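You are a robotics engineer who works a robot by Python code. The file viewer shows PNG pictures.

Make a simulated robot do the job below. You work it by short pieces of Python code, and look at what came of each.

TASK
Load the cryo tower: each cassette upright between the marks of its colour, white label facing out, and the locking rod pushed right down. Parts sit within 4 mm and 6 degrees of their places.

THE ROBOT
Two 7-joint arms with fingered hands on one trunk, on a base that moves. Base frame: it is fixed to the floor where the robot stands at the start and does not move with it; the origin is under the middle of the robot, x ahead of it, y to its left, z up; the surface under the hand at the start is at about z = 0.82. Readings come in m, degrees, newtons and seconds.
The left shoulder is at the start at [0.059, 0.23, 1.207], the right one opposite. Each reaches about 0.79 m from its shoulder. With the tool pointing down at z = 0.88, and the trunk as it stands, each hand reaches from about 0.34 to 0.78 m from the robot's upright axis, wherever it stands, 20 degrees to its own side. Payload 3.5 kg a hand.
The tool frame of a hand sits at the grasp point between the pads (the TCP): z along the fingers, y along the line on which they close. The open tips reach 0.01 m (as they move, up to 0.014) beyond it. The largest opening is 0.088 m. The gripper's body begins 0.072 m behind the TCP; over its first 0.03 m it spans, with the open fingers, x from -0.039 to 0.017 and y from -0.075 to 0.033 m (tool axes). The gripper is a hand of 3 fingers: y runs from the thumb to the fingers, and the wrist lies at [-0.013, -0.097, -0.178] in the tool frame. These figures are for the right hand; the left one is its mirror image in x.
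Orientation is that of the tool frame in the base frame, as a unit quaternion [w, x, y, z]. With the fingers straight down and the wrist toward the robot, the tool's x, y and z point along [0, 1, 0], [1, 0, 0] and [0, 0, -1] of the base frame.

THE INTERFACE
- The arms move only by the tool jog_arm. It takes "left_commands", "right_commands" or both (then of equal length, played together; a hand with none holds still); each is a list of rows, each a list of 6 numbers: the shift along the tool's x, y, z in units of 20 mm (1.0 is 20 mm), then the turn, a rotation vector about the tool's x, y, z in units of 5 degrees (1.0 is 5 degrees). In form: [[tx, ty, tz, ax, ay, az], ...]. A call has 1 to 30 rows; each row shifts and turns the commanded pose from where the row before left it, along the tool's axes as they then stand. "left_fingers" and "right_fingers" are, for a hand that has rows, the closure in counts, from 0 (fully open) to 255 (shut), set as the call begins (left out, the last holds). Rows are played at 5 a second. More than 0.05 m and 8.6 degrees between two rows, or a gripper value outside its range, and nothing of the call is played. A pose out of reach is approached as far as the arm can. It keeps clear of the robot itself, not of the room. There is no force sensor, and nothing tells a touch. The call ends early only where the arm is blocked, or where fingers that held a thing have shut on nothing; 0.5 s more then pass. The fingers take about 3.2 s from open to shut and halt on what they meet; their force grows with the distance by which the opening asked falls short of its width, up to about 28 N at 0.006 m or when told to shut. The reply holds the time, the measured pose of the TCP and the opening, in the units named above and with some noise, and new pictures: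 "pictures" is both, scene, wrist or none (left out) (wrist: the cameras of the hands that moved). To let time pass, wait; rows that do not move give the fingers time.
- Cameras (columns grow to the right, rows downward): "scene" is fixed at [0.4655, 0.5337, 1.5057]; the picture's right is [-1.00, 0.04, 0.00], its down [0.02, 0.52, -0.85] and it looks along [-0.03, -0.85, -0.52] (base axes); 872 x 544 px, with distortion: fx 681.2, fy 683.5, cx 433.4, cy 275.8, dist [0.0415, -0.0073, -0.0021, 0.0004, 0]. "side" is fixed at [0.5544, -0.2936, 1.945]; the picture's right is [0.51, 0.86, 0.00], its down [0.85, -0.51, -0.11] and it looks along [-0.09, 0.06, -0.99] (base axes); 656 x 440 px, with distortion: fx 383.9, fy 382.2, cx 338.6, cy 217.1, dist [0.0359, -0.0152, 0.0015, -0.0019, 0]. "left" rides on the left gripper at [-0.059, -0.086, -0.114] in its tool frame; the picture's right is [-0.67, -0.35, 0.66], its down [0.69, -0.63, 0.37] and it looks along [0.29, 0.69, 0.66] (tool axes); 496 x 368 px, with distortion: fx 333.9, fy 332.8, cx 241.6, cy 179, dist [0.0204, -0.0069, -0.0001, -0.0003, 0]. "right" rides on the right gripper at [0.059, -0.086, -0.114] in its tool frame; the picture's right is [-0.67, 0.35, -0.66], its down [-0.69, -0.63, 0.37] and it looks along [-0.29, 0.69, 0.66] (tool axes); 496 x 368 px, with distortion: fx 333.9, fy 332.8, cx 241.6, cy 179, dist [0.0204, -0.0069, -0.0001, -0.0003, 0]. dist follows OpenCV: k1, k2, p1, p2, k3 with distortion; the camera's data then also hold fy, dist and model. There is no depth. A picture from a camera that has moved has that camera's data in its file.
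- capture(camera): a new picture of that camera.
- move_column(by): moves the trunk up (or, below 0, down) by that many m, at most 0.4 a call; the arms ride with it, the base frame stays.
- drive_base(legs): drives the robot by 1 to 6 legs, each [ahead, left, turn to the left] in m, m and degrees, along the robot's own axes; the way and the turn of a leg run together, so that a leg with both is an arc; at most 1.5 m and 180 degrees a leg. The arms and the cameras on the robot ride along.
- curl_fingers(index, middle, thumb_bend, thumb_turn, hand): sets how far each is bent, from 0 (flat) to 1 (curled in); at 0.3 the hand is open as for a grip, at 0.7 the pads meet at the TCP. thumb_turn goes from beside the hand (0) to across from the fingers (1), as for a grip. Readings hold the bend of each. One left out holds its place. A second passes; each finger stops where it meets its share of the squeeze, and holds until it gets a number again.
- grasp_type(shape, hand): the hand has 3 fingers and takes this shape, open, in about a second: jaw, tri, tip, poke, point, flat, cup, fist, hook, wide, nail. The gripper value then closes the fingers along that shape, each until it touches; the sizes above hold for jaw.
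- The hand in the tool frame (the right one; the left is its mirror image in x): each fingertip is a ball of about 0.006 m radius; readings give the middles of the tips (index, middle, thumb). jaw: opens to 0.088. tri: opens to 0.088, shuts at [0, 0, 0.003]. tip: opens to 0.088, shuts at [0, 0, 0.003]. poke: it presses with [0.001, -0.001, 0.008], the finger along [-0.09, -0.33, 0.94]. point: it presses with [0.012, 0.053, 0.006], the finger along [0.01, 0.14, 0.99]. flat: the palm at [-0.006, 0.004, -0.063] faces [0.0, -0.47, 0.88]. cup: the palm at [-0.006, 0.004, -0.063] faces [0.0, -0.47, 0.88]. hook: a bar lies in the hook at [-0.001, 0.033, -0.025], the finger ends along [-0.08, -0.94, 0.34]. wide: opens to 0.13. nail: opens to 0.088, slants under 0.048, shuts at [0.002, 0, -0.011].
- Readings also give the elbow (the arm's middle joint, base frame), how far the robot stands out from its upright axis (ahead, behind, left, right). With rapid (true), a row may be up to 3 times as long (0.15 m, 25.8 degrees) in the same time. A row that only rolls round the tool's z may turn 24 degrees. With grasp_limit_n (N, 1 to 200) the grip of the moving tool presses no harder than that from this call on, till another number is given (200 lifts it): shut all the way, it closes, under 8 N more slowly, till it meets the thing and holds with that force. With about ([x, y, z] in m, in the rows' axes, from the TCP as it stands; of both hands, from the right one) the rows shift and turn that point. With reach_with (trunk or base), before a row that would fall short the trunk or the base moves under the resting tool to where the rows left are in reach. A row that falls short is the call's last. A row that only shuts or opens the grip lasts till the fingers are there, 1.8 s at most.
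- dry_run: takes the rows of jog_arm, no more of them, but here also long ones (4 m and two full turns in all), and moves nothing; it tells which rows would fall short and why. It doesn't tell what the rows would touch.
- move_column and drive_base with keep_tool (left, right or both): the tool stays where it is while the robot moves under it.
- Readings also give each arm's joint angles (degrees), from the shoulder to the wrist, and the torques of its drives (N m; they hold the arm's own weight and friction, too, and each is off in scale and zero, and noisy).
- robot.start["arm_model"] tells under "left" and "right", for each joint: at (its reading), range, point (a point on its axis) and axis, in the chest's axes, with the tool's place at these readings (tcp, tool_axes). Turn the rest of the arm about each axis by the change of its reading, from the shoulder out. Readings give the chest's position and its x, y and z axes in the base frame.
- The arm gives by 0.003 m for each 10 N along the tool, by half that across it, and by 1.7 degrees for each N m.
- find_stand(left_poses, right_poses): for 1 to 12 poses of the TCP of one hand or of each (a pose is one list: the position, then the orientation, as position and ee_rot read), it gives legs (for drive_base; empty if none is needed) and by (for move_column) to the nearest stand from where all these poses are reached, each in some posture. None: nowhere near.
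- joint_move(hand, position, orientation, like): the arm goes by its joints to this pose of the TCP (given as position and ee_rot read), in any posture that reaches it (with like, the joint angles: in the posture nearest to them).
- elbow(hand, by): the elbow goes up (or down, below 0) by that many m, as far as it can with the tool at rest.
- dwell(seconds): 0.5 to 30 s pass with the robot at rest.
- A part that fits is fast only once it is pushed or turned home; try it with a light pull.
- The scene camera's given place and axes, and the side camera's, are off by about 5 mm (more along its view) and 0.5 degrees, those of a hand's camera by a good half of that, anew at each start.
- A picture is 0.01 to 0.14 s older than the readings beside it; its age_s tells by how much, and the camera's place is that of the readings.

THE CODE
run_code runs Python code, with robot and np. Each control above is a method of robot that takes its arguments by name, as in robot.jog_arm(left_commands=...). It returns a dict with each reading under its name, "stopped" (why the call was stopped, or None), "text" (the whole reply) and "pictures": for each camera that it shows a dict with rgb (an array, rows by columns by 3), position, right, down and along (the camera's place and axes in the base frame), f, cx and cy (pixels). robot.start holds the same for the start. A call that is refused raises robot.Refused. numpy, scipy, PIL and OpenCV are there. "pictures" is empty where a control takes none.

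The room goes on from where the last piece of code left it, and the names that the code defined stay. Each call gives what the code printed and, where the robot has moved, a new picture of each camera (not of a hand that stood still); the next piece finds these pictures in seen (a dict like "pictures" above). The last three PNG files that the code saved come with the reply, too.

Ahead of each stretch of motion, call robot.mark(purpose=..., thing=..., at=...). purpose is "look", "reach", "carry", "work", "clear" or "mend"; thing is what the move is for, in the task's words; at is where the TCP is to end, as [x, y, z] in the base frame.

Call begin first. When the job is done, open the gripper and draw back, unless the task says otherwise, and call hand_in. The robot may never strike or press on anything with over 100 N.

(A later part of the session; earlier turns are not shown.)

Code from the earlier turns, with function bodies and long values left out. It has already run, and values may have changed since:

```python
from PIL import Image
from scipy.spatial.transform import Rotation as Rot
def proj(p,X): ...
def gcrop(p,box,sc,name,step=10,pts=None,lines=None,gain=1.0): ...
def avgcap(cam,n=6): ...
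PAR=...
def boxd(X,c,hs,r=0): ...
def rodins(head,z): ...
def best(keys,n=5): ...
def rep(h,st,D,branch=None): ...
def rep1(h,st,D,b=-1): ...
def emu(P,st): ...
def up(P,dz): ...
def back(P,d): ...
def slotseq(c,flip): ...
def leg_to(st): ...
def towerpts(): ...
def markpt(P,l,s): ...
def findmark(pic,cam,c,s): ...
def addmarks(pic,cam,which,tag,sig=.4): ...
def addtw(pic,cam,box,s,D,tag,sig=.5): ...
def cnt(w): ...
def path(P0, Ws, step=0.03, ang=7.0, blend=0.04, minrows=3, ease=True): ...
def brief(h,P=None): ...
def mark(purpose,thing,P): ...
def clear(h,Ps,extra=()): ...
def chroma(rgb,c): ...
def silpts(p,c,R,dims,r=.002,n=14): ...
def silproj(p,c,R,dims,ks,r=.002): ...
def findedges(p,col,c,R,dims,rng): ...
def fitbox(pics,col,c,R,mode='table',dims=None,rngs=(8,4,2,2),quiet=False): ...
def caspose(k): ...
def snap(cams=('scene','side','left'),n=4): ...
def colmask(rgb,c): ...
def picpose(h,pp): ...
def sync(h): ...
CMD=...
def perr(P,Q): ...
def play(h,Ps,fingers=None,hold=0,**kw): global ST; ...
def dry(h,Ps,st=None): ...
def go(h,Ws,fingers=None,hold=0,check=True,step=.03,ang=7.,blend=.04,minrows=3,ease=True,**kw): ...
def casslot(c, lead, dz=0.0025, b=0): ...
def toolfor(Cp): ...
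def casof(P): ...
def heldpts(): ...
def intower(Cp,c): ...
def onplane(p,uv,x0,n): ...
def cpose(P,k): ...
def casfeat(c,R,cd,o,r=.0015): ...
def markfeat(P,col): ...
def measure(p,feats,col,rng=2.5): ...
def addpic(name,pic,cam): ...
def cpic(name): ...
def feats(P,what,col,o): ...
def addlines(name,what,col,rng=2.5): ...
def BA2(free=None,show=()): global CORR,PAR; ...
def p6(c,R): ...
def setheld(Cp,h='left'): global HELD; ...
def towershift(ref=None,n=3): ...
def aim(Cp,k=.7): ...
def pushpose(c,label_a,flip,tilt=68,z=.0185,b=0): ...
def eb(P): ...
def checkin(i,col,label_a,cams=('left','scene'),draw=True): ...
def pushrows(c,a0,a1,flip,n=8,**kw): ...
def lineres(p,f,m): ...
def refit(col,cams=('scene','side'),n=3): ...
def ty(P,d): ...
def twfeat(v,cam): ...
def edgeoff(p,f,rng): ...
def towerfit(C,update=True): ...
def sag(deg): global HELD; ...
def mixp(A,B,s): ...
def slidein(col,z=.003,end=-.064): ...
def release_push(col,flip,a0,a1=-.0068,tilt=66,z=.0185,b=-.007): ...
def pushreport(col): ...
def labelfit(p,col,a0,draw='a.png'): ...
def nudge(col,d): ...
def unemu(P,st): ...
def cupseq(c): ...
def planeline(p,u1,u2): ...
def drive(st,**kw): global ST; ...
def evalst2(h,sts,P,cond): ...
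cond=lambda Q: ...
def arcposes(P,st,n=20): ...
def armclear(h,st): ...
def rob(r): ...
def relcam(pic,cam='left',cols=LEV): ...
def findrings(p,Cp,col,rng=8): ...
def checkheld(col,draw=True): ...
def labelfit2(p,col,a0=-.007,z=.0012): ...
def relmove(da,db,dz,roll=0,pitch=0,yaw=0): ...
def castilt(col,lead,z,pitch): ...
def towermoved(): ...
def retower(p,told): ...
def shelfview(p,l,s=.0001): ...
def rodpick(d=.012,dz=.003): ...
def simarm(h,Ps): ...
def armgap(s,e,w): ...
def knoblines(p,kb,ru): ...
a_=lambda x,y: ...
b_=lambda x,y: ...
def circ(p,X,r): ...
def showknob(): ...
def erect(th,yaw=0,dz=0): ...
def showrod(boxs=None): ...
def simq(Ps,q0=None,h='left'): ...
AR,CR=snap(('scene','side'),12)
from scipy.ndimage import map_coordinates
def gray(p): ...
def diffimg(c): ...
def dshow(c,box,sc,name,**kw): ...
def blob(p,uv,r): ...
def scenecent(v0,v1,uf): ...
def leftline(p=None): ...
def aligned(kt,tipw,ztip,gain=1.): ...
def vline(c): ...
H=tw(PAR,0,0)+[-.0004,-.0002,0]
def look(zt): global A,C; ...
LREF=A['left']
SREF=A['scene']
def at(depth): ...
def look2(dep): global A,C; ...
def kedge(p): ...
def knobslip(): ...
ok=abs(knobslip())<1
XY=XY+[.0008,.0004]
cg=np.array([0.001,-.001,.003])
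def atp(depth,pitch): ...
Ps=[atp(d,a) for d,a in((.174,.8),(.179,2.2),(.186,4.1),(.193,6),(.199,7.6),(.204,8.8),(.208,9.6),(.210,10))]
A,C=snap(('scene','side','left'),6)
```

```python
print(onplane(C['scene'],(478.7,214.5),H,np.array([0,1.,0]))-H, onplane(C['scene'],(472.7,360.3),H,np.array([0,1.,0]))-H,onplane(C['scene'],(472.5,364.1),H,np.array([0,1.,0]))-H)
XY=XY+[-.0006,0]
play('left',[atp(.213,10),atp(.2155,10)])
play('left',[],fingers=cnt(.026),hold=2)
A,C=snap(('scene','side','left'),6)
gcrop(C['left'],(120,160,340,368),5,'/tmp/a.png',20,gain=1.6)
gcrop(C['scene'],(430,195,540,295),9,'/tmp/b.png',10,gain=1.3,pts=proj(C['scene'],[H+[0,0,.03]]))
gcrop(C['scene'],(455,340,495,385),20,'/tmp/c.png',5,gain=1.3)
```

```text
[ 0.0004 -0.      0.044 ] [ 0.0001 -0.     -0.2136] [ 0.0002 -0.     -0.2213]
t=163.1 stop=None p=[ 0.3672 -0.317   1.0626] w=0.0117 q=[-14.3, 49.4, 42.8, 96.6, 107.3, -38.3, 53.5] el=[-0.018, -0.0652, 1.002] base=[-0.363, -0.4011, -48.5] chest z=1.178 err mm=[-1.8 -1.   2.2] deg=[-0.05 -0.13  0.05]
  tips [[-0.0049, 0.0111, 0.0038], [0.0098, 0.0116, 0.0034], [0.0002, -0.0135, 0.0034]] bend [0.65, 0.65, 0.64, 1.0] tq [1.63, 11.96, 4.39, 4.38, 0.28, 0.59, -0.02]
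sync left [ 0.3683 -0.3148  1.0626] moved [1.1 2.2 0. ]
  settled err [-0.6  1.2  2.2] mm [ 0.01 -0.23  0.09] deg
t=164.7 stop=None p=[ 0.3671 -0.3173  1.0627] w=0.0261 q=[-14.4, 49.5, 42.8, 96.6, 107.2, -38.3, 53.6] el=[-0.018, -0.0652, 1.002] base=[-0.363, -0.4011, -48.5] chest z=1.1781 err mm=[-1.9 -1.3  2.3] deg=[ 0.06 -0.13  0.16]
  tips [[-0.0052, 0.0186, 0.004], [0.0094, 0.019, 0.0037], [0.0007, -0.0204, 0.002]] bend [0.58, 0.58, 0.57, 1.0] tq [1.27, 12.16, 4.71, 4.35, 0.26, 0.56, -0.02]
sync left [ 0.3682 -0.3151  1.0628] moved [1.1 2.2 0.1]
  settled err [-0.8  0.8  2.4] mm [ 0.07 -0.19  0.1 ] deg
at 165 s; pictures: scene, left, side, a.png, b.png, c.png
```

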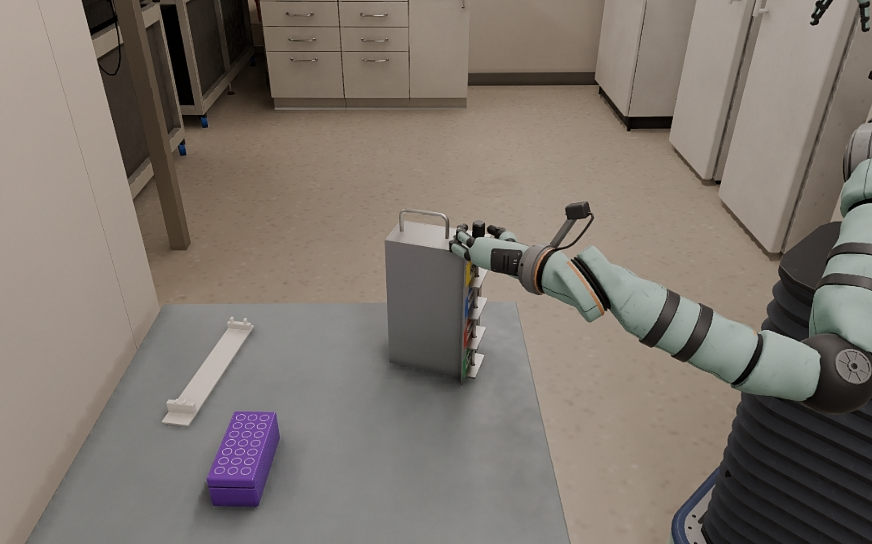

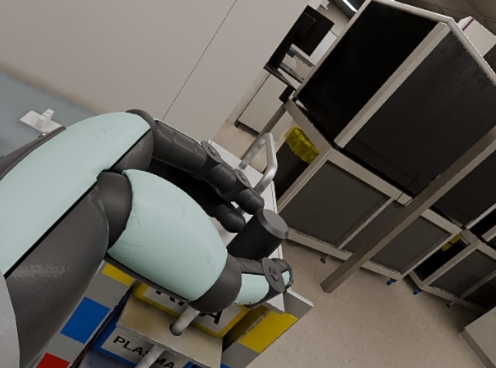

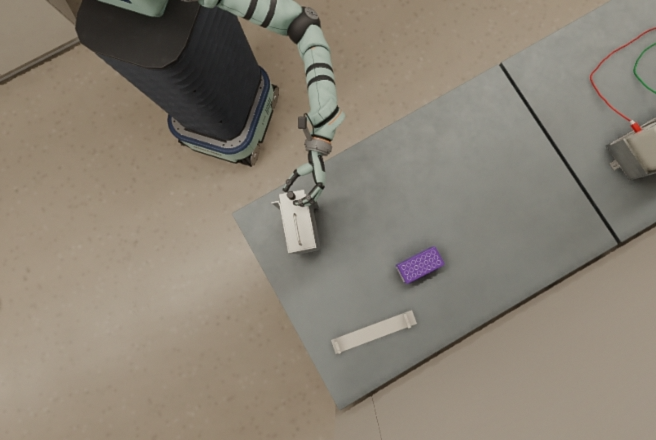

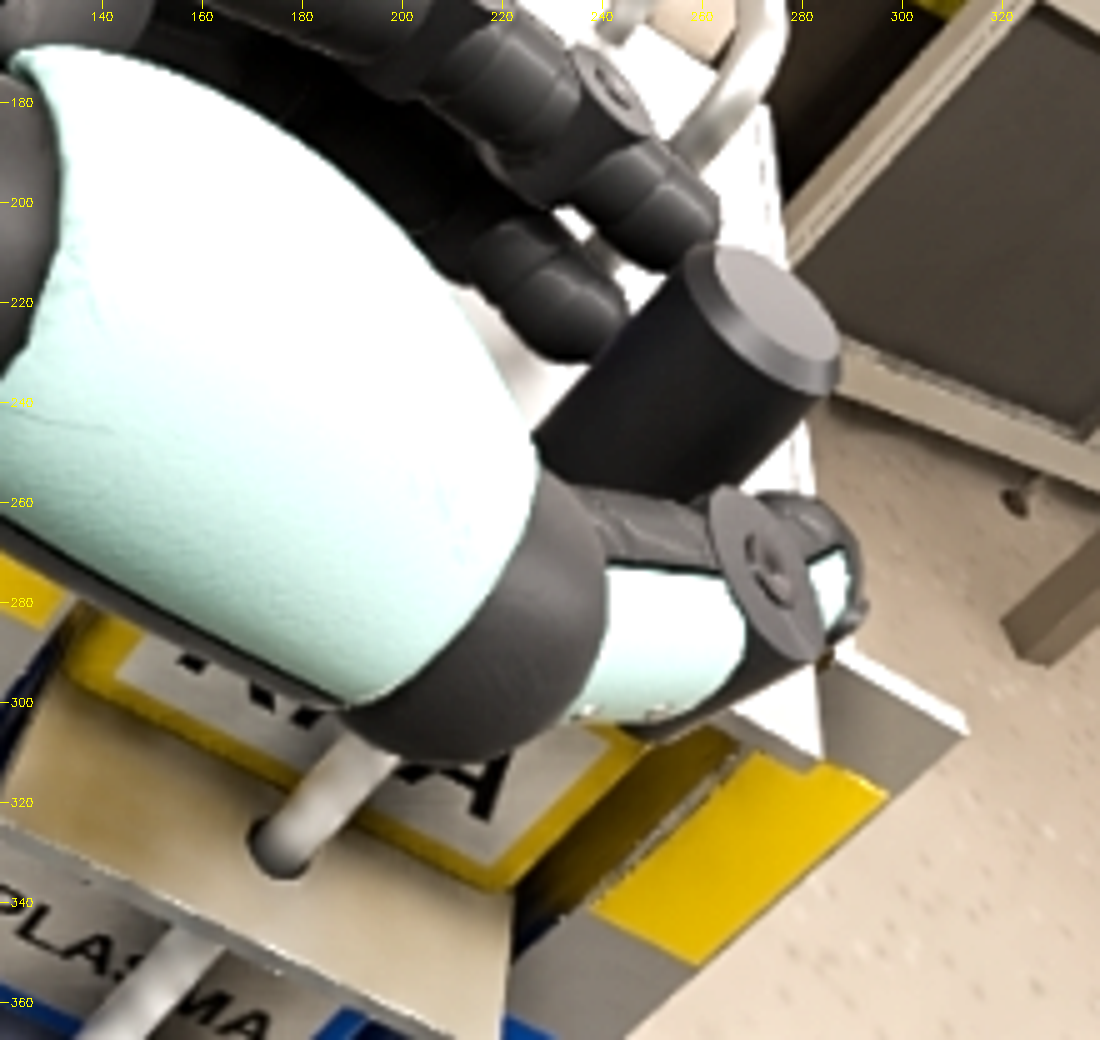

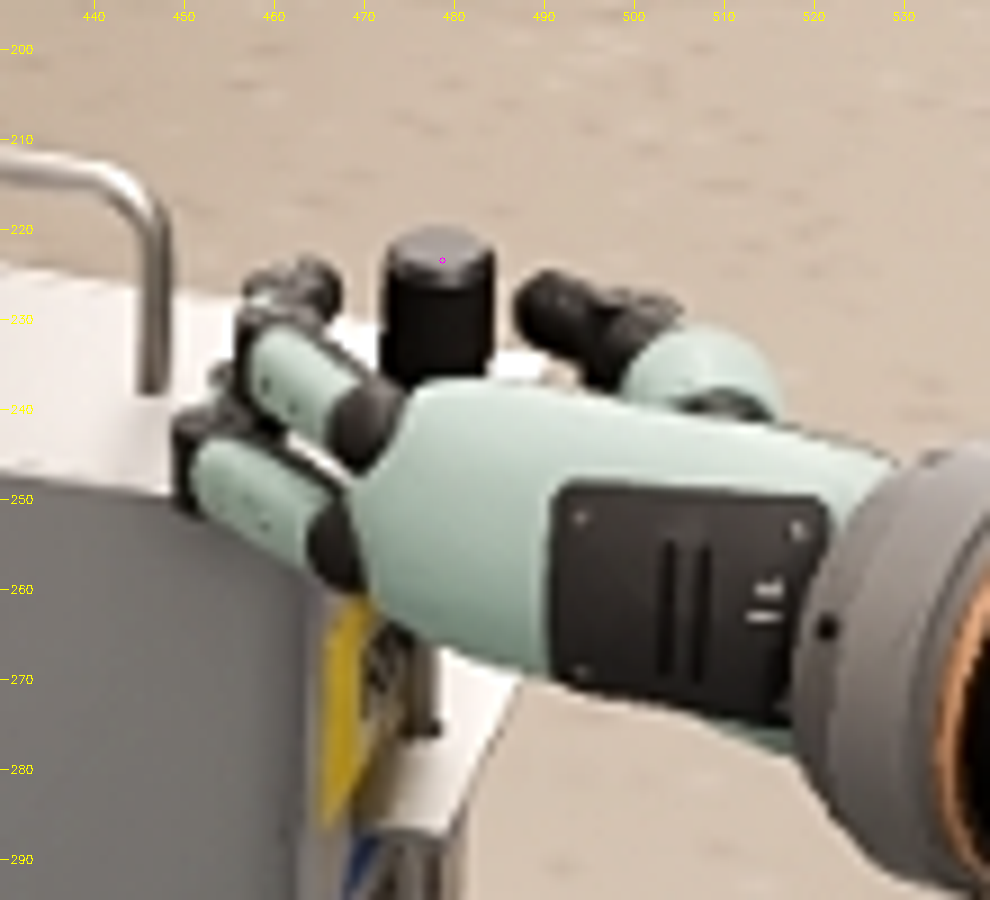

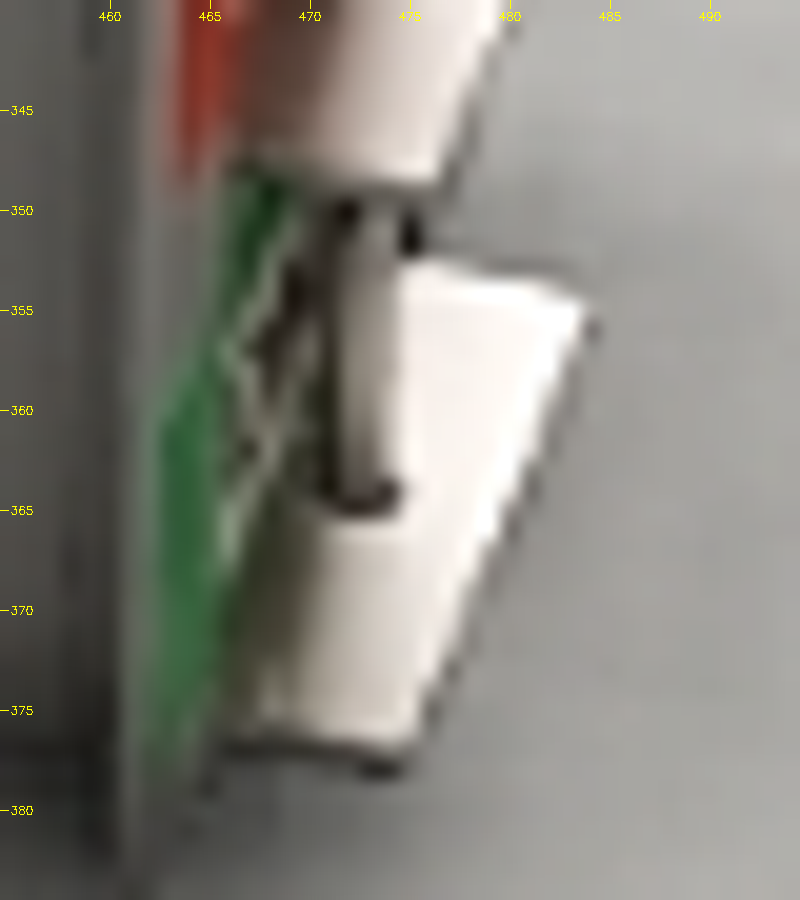

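```python
P=CMD['left'];U=up(P,.047)
mark('reach','locking rod',up(P,.030))
go('left',[U],step=.012)
A,C=snap(('scene','side','left'),8)
pl=relcam(A['left'])
kbw=H.copy();L=knoblines(pl,kbw,np.array([0,0,-1.]))[:48]
gcrop(pl,(110,250,250,368),8,'/tmp/a.png',10,gain=1.7)
gcrop(pl,(110,250,250,368),8,'/tmp/c.png',10,gain=1.7,lines=L)
gcrop(C['scene'],(430,185,540,285),9,'/tmp/b.png',10,gain=1.3,pts=proj(C['scene'],[H+[0,0,.03]]))
```

```text
t=166.2 stop=None p=[ 0.3652 -0.3153  1.1098] w=0.0263 q=[-17.5, 55.8, 45.6, 99.0, 105.9, -37.7, 62.5] el=[-0.0075, -0.05, 1.0328] base=[-0.363, -0.4011, -48.5] chest z=1.1781 err mm=[-3.8  0.7  2.4] deg=[ 0.06 -0.13  0.16]
  tips [[-0.0052, 0.0186, 0.004], [0.0094, 0.019, 0.0037], [0.0007, -0.0204, 0.002]] bend [0.58, 0.58, 0.57, 1.0] tq [0.99, 11.67, 4.68, 3.66, 0.2, 0.64, -0.04]
sync left [ 0.3678 -0.3146  1.1101] moved [2.6 0.7 0.3]
  settled err [-1.2  1.3  2.7] mm [ 0.1  -0.26  0.11] deg
  relcam [-0.2  0.7 -0.3] [-0.01 -0.02 -0.03] {'yellow': 29, 'blue': 15, 'red': 0, 'green': 0} med 0.15
at 166 s; pictures: scene, left, side, a.png, c.png, b.png
```

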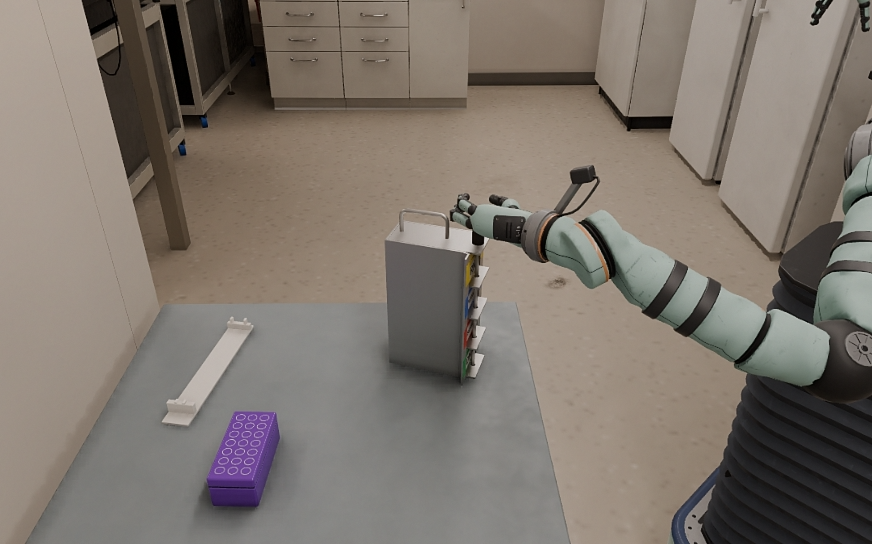

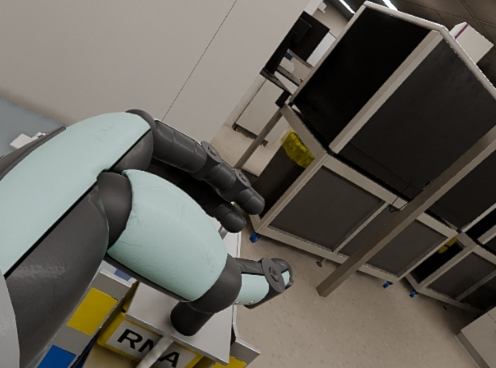

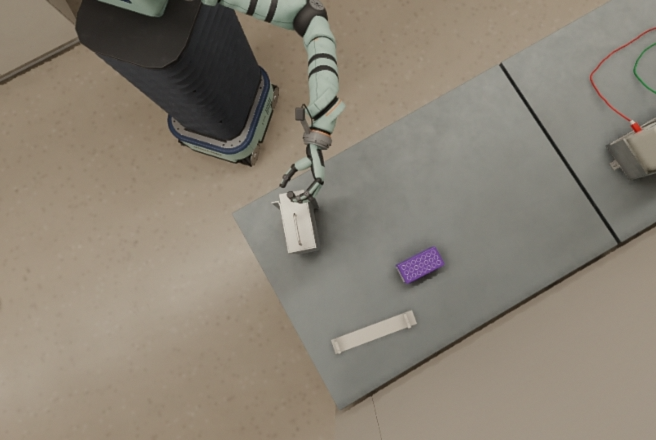

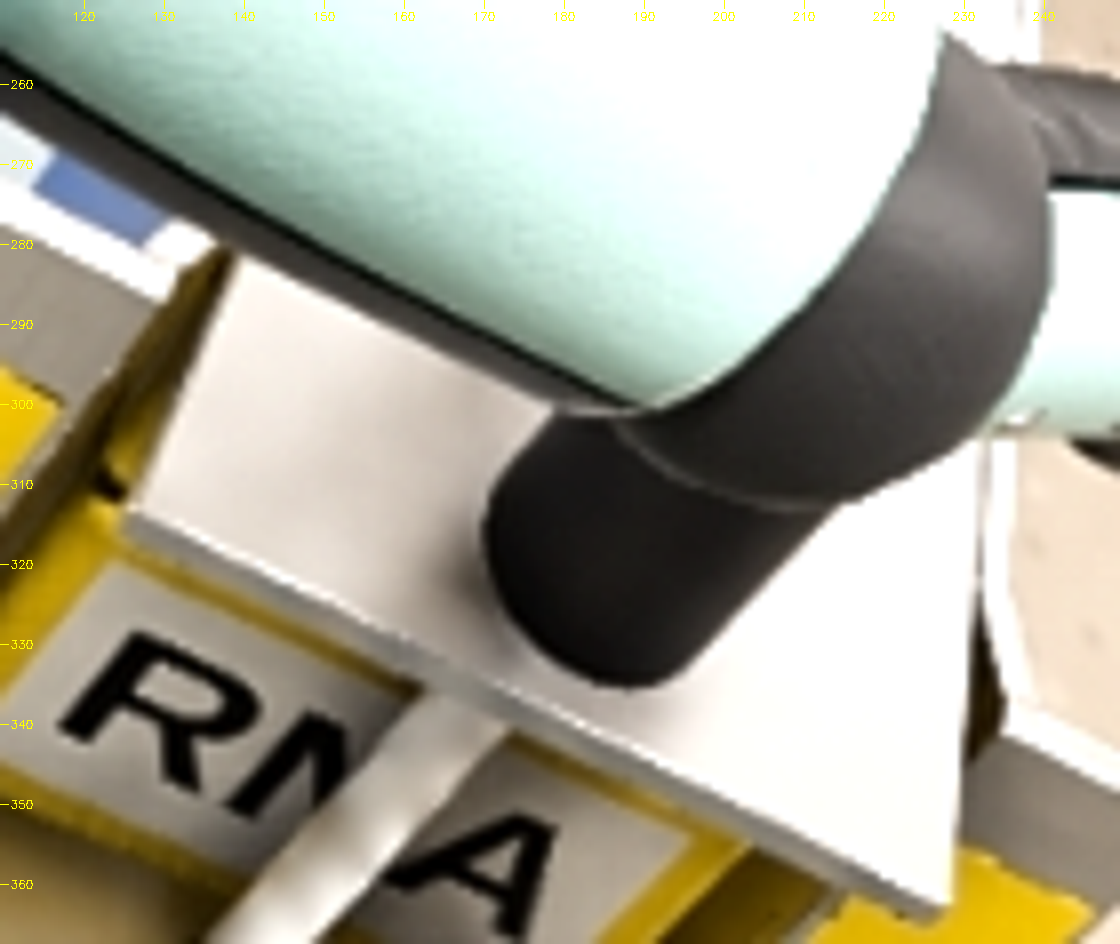

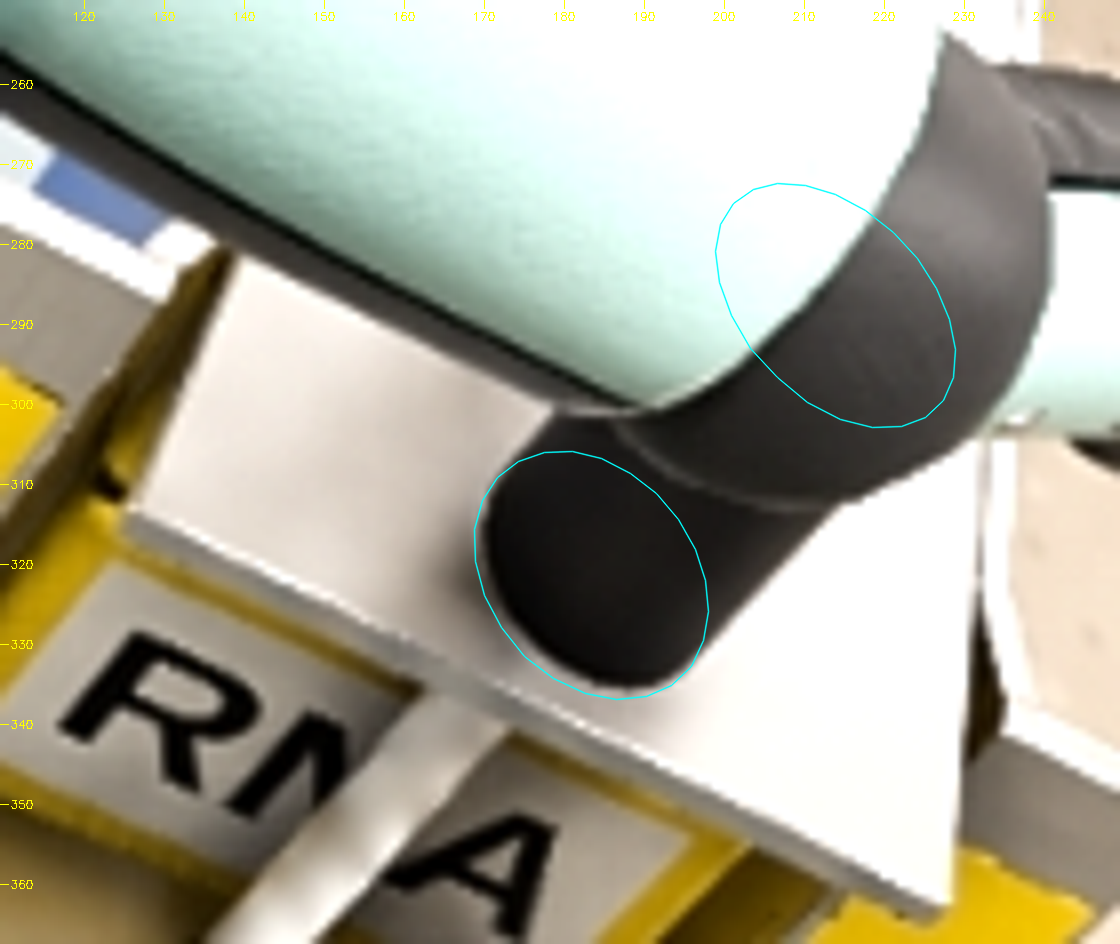

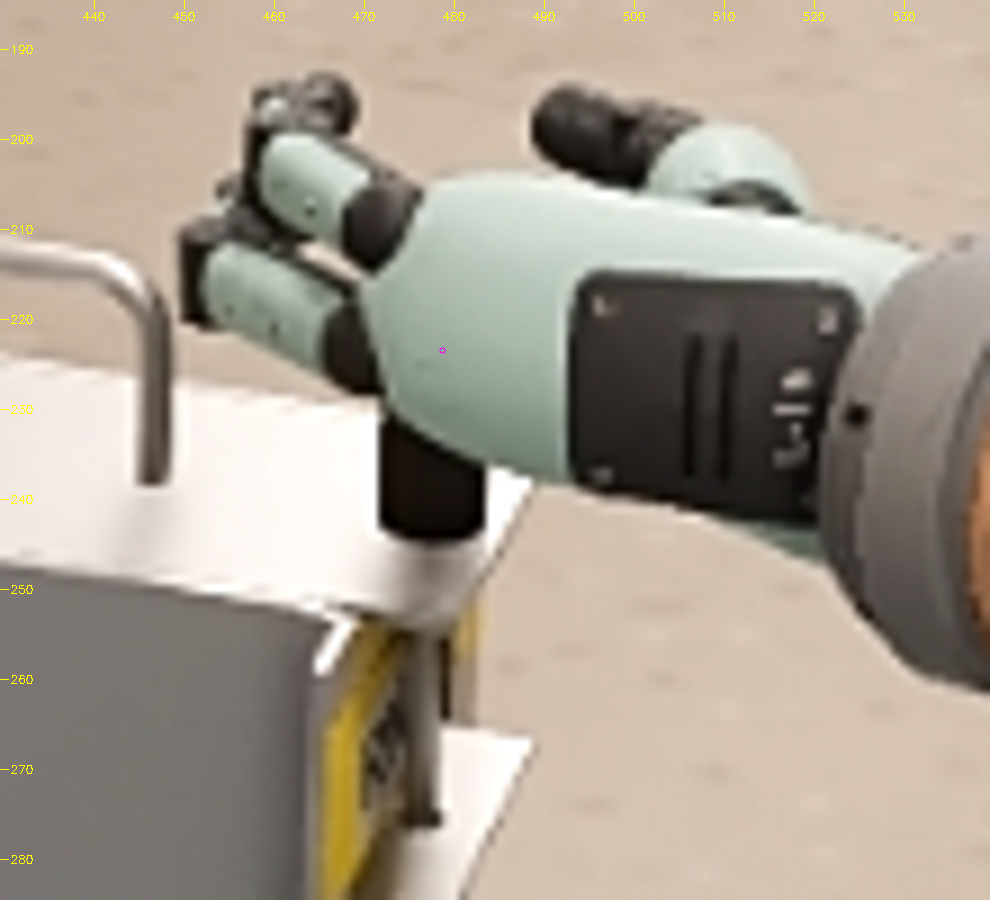

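```python
AK=A
R=CMD['left'][1];offc=np.array([-.001,.0012,.0025]);mt=np.array([.009,.006,.003])
def pressat(z): return H+[0,0,z]-R@mt-offc+R[:,1]*.002,R
mark('work','locking rod',pressat(.0375))
print(pressat(.0375)[0]-CMD['left'][0])
P=CMD['left'];W=pressat(.046)
play('left',[mixp(P,W,s) for s in(.15,.4,.7,1)]+[pressat(z) for z in(.043,.0405,.0388,.0375)],fingers=250,hold=1)
A,C=snap(('scene','side','left'),6);towershift(SREF)
gcrop(C['left'],(120,160,340,368),5,'/tmp/a.png',20,gain=1.6)
gcrop(C['scene'],(430,185,540,285),9,'/tmp/b.png',10,gain=1.3,pts=proj(C['scene'],[H+[0,0,.03]]))
gcrop(C['side'],(270,170,320,220),18,'/tmp/c.png',5)
```

```text
[-0.0047 -0.0022 -0.0212]
t=168.3 stop=None p=[ 0.362  -0.3194  1.0885] w=0.0028 q=[-16.9, 53.0, 44.0, 99.5, 105.1, -36.8, 59.9] el=[-0.0119, -0.056, 1.0218] base=[-0.363, -0.4011, -48.5] chest z=1.1781 err mm=[-2.2 -1.2  2.3] deg=[ 0.06 -0.13  0.16]
  tips [[-0.0052, 0.007, 0.0027], [0.0097, 0.0064, 0.0029], [0.0005, -0.0073, 0.0022]] bend [0.7, 0.7, 0.68, 1.0] tq [0.14, 11.37, 4.03, 3.81, 0.01, 0.34, -0.04]
sync left [ 0.3626 -0.3189  1.0898] moved [0.6 0.5 1.3]
  settled err [-1.6 -0.7  3.6] mm [-0.08 -0.19  0.17] deg
  tower shift px [[-0.78, 0.2, 0.91], [0.45, 0.32, 1.0]]
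at 168 s; pictures: scene, left, side, a.png, b.png, c.png
```

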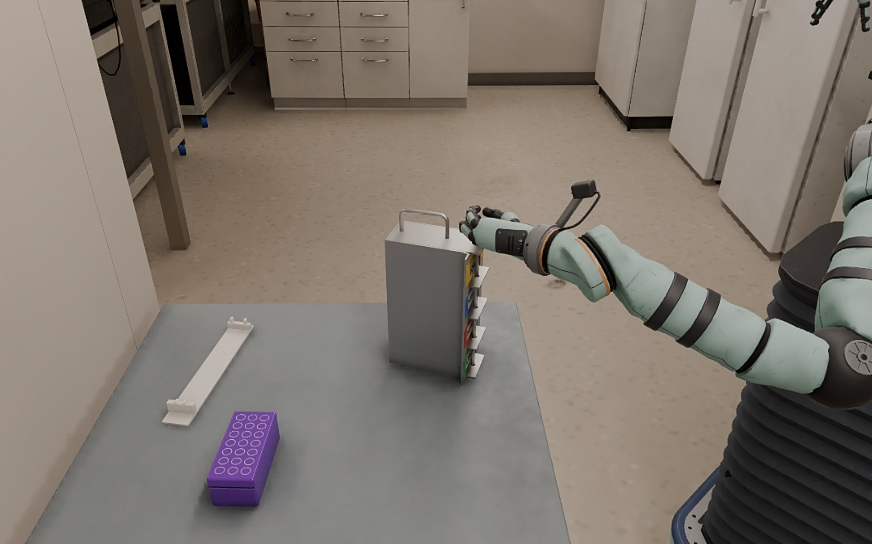

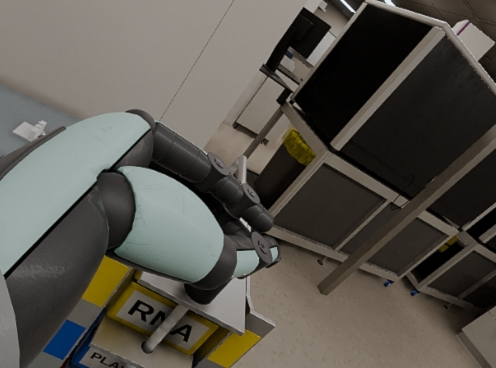

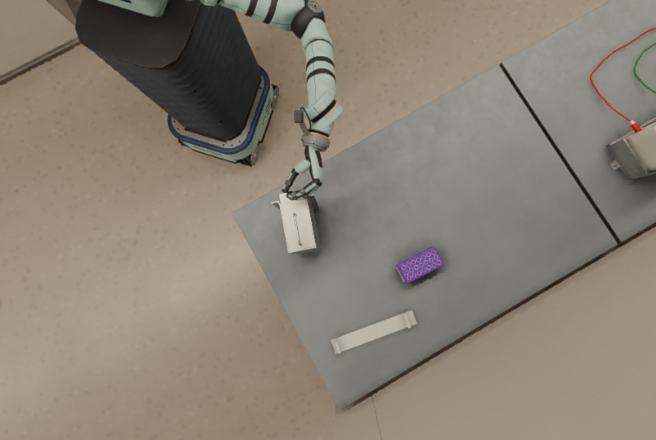

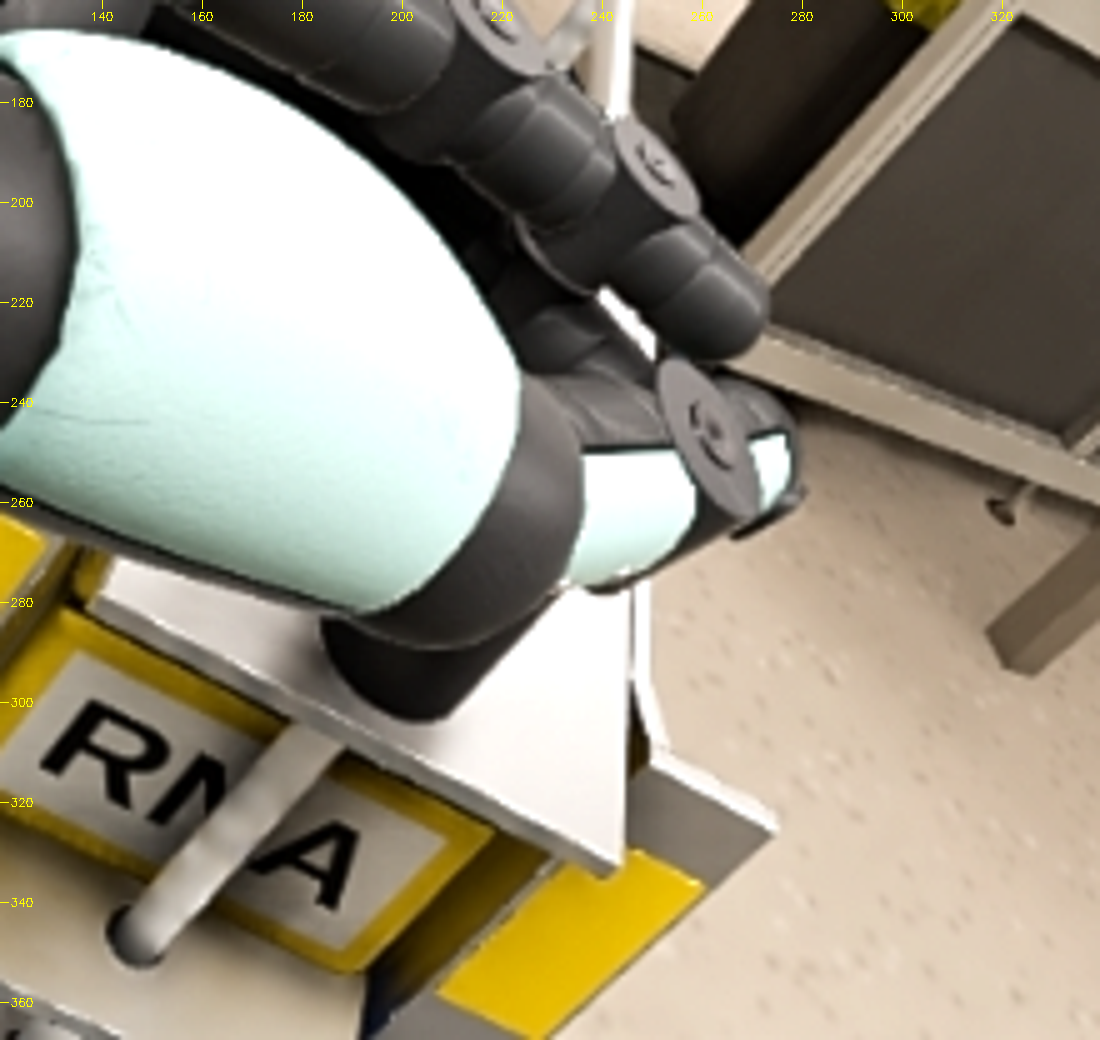

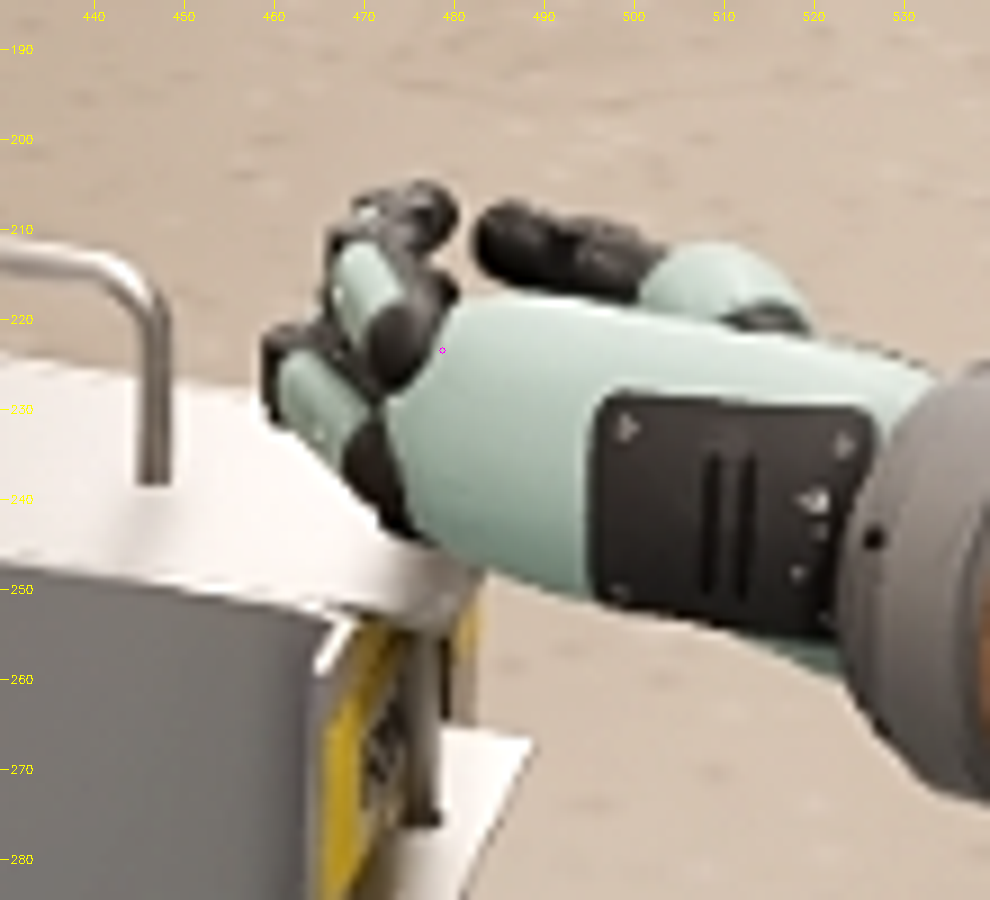

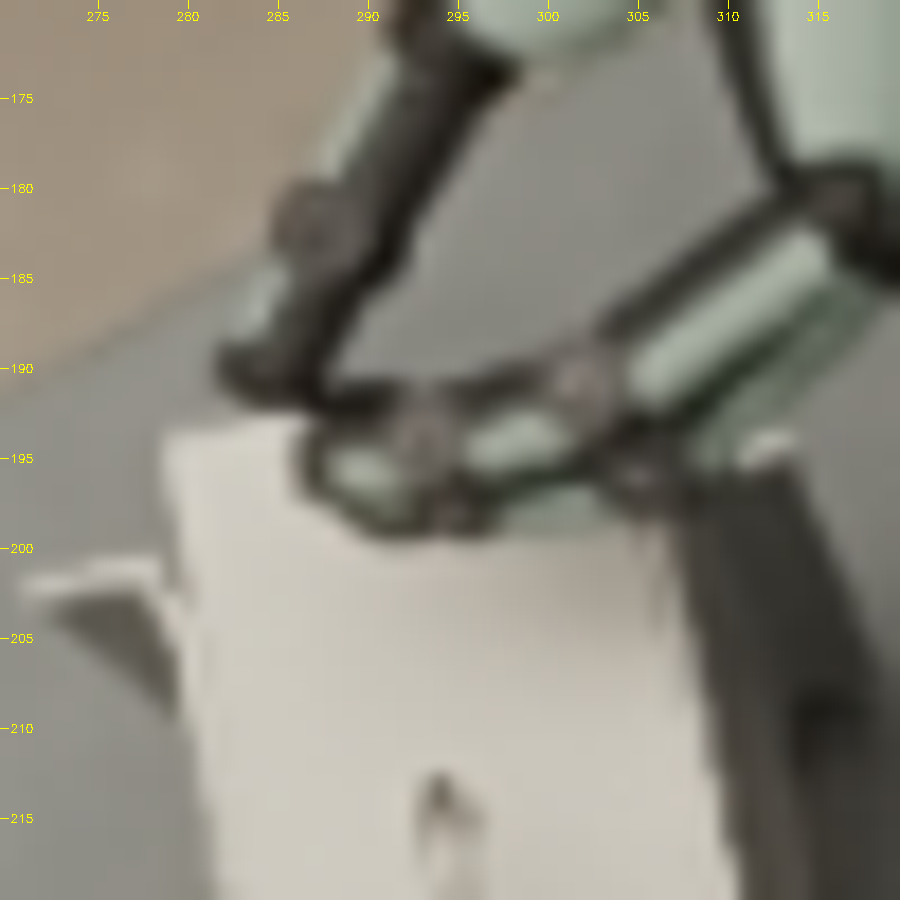

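```python
play('left',[pressat(.0365),pressat(.0355)])
P=CMD['left'];E=(P[0]+[-.12,.13,.075],P[1])
mark('clear','locking rod',E)
Ps=path(P,[up(P,.05),E],step=.025,blend=.035);print(dry('left',Ps),np.round(simq(Ps)[0][-1]),clear('left',Ps[2:]))
if 'every row' in dry('left',Ps): play('left',Ps,fingers=0,hold=3)
A,C=snap(('scene','side','left'),10);towershift(SREF)
gcrop(C['scene'],(430,205,520,390),6,'/tmp/a.png',10,gain=1.3)
gcrop(C['scene'],(460,212,495,255),22,'/tmp/b.png',5,gain=1.2,lines=knoblines(C['scene'],H,np.array([0,0,-1.]))[:24])
gcrop(CR['scene'],(430,205,520,390),6,'/tmp/c.png',10,gain=1.3)
```

```text
t=168.8 stop=None p=[ 0.3608 -0.3199  1.0885] w=0.0037 q=[-16.9, 52.7, 44.0, 99.5, 105.2, -36.7, 59.6] el=[-0.0154, -0.0529, 1.0197] base=[-0.363, -0.4011, -48.5] chest z=1.1781 err mm=[-3.4 -1.7  4.3] deg=[-0.04 -0.36  0.04]
  tips [[-0.0052, 0.007, 0.0027], [0.0082, 0.0067, 0.0031], [0.0005, -0.0073, 0.0022]] bend [0.7, 0.69, 0.68, 1.0] tq [-0.48, 10.2, 2.78, 2.52, -0.14, -0.11, -0.16]
sync left [ 0.3626 -0.3192  1.0888] moved [1.8 0.7 0.3]
  settled err [-1.6 -1.1  4.6] mm [ 0.04 -0.32  0.1 ] deg
every row is in reach [-39.  41.  74. 112. 130. -56.  60.] {}
t=172.3 stop=None p=[ 0.2419 -0.1905  1.1618] w=0.0827 q=[-39.6, 41.0, 74.3, 112.9, 129.7, -55.8, 60.8] el=[-0.1319, 0.0017, 1.0412] base=[-0.363, -0.4011, -48.5] chest z=1.1779 err mm=[-2.3 -2.3  2.6] deg=[ 0.06 -0.13  0.16]
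  tips [[-0.0049, 0.049, 0.0023], [0.0097, 0.0505, 0.0034], [0.0004, -0.0497, 0.0013]] bend [0.3, 0.3, 0.33, 0.97] tq [-3.94, 9.32, 4.82, 3.14, 0.34, 0.61, -0.01]
sync left [ 0.2431 -0.1902  1.1621] moved [1.2 0.3 0.3]
  settled err [-1.1 -2.   2.9] mm [ 0.02 -0.33  0.2 ] deg
  tower shift px [[-0.07, 0.02, 1.0], [0.07, -0.25, 1.0]]
at 172 s; pictures: scene, left, side, a.png, b.png, c.png
```

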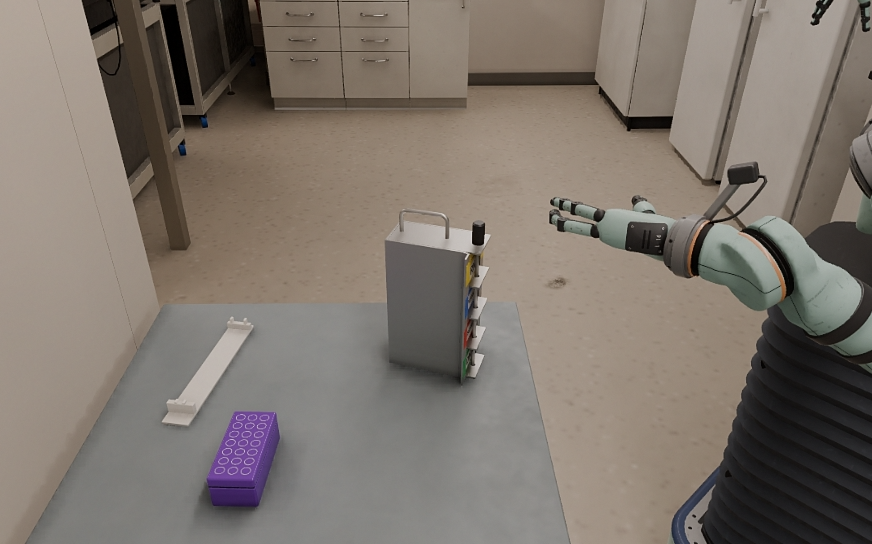

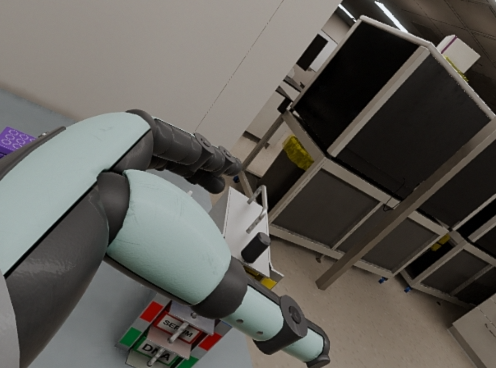

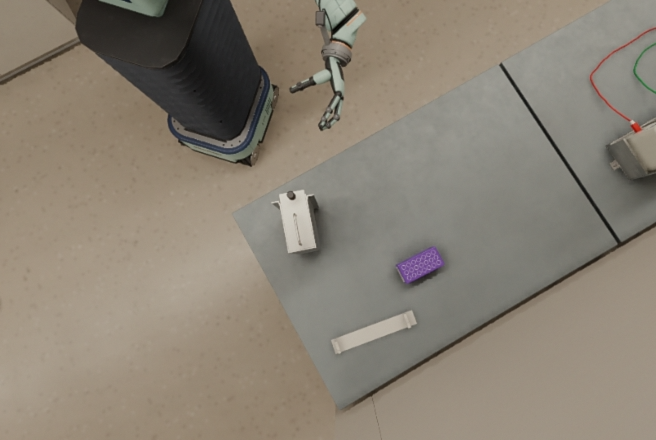

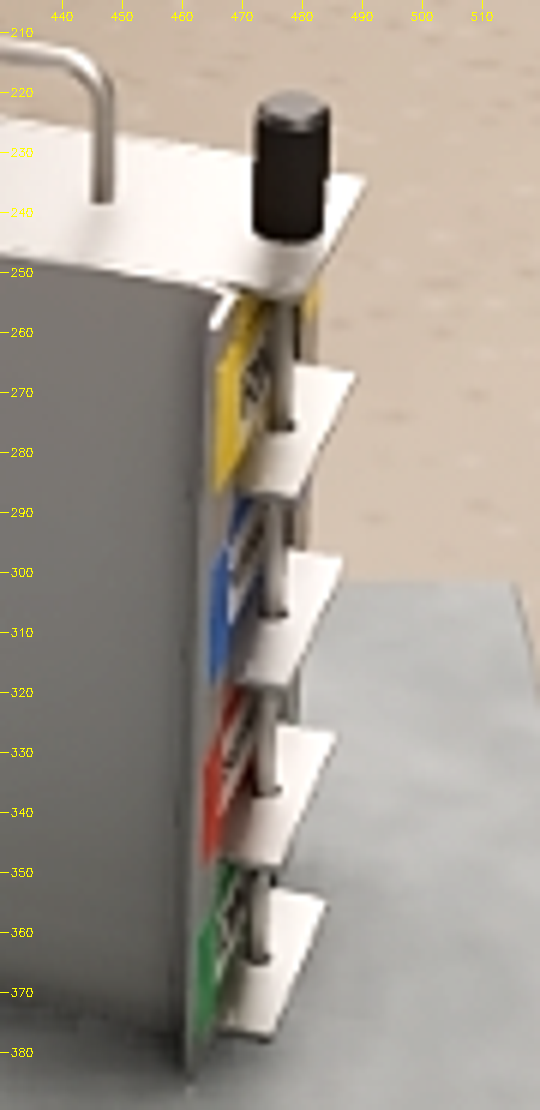

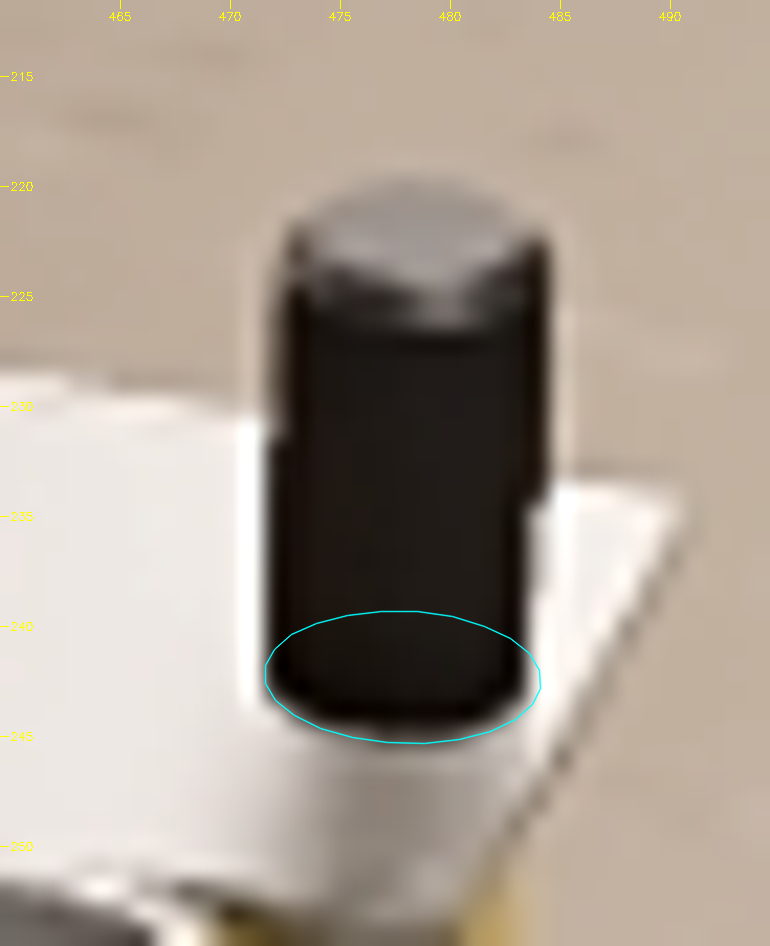

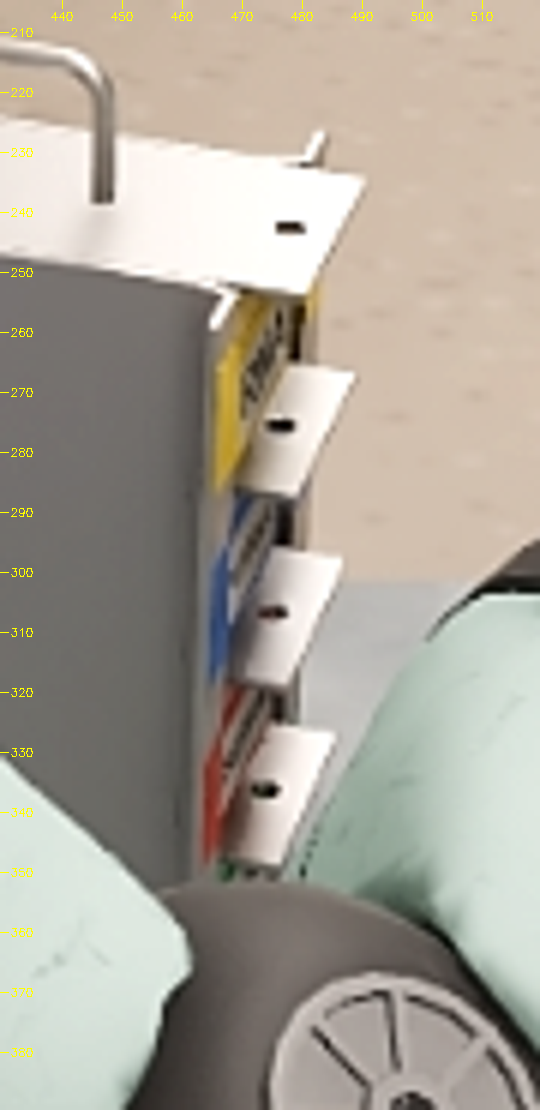

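```python
im=Image.fromarray(np.clip(A['left']['rgb']*1.6,0,255).astype(np.uint8)).crop((90,170,310,368)).resize((1100,990),Image.BICUBIC).rotate(35,expand=True);im.save('/tmp/a.png')
gcrop(C['side'],(260,170,340,270),9,'/tmp/b.png',10)
print(PAR['tower'])
```

```text
[  0.3678  -0.318  160.2269]
at 172 s; pictures: a.png, b.png
```

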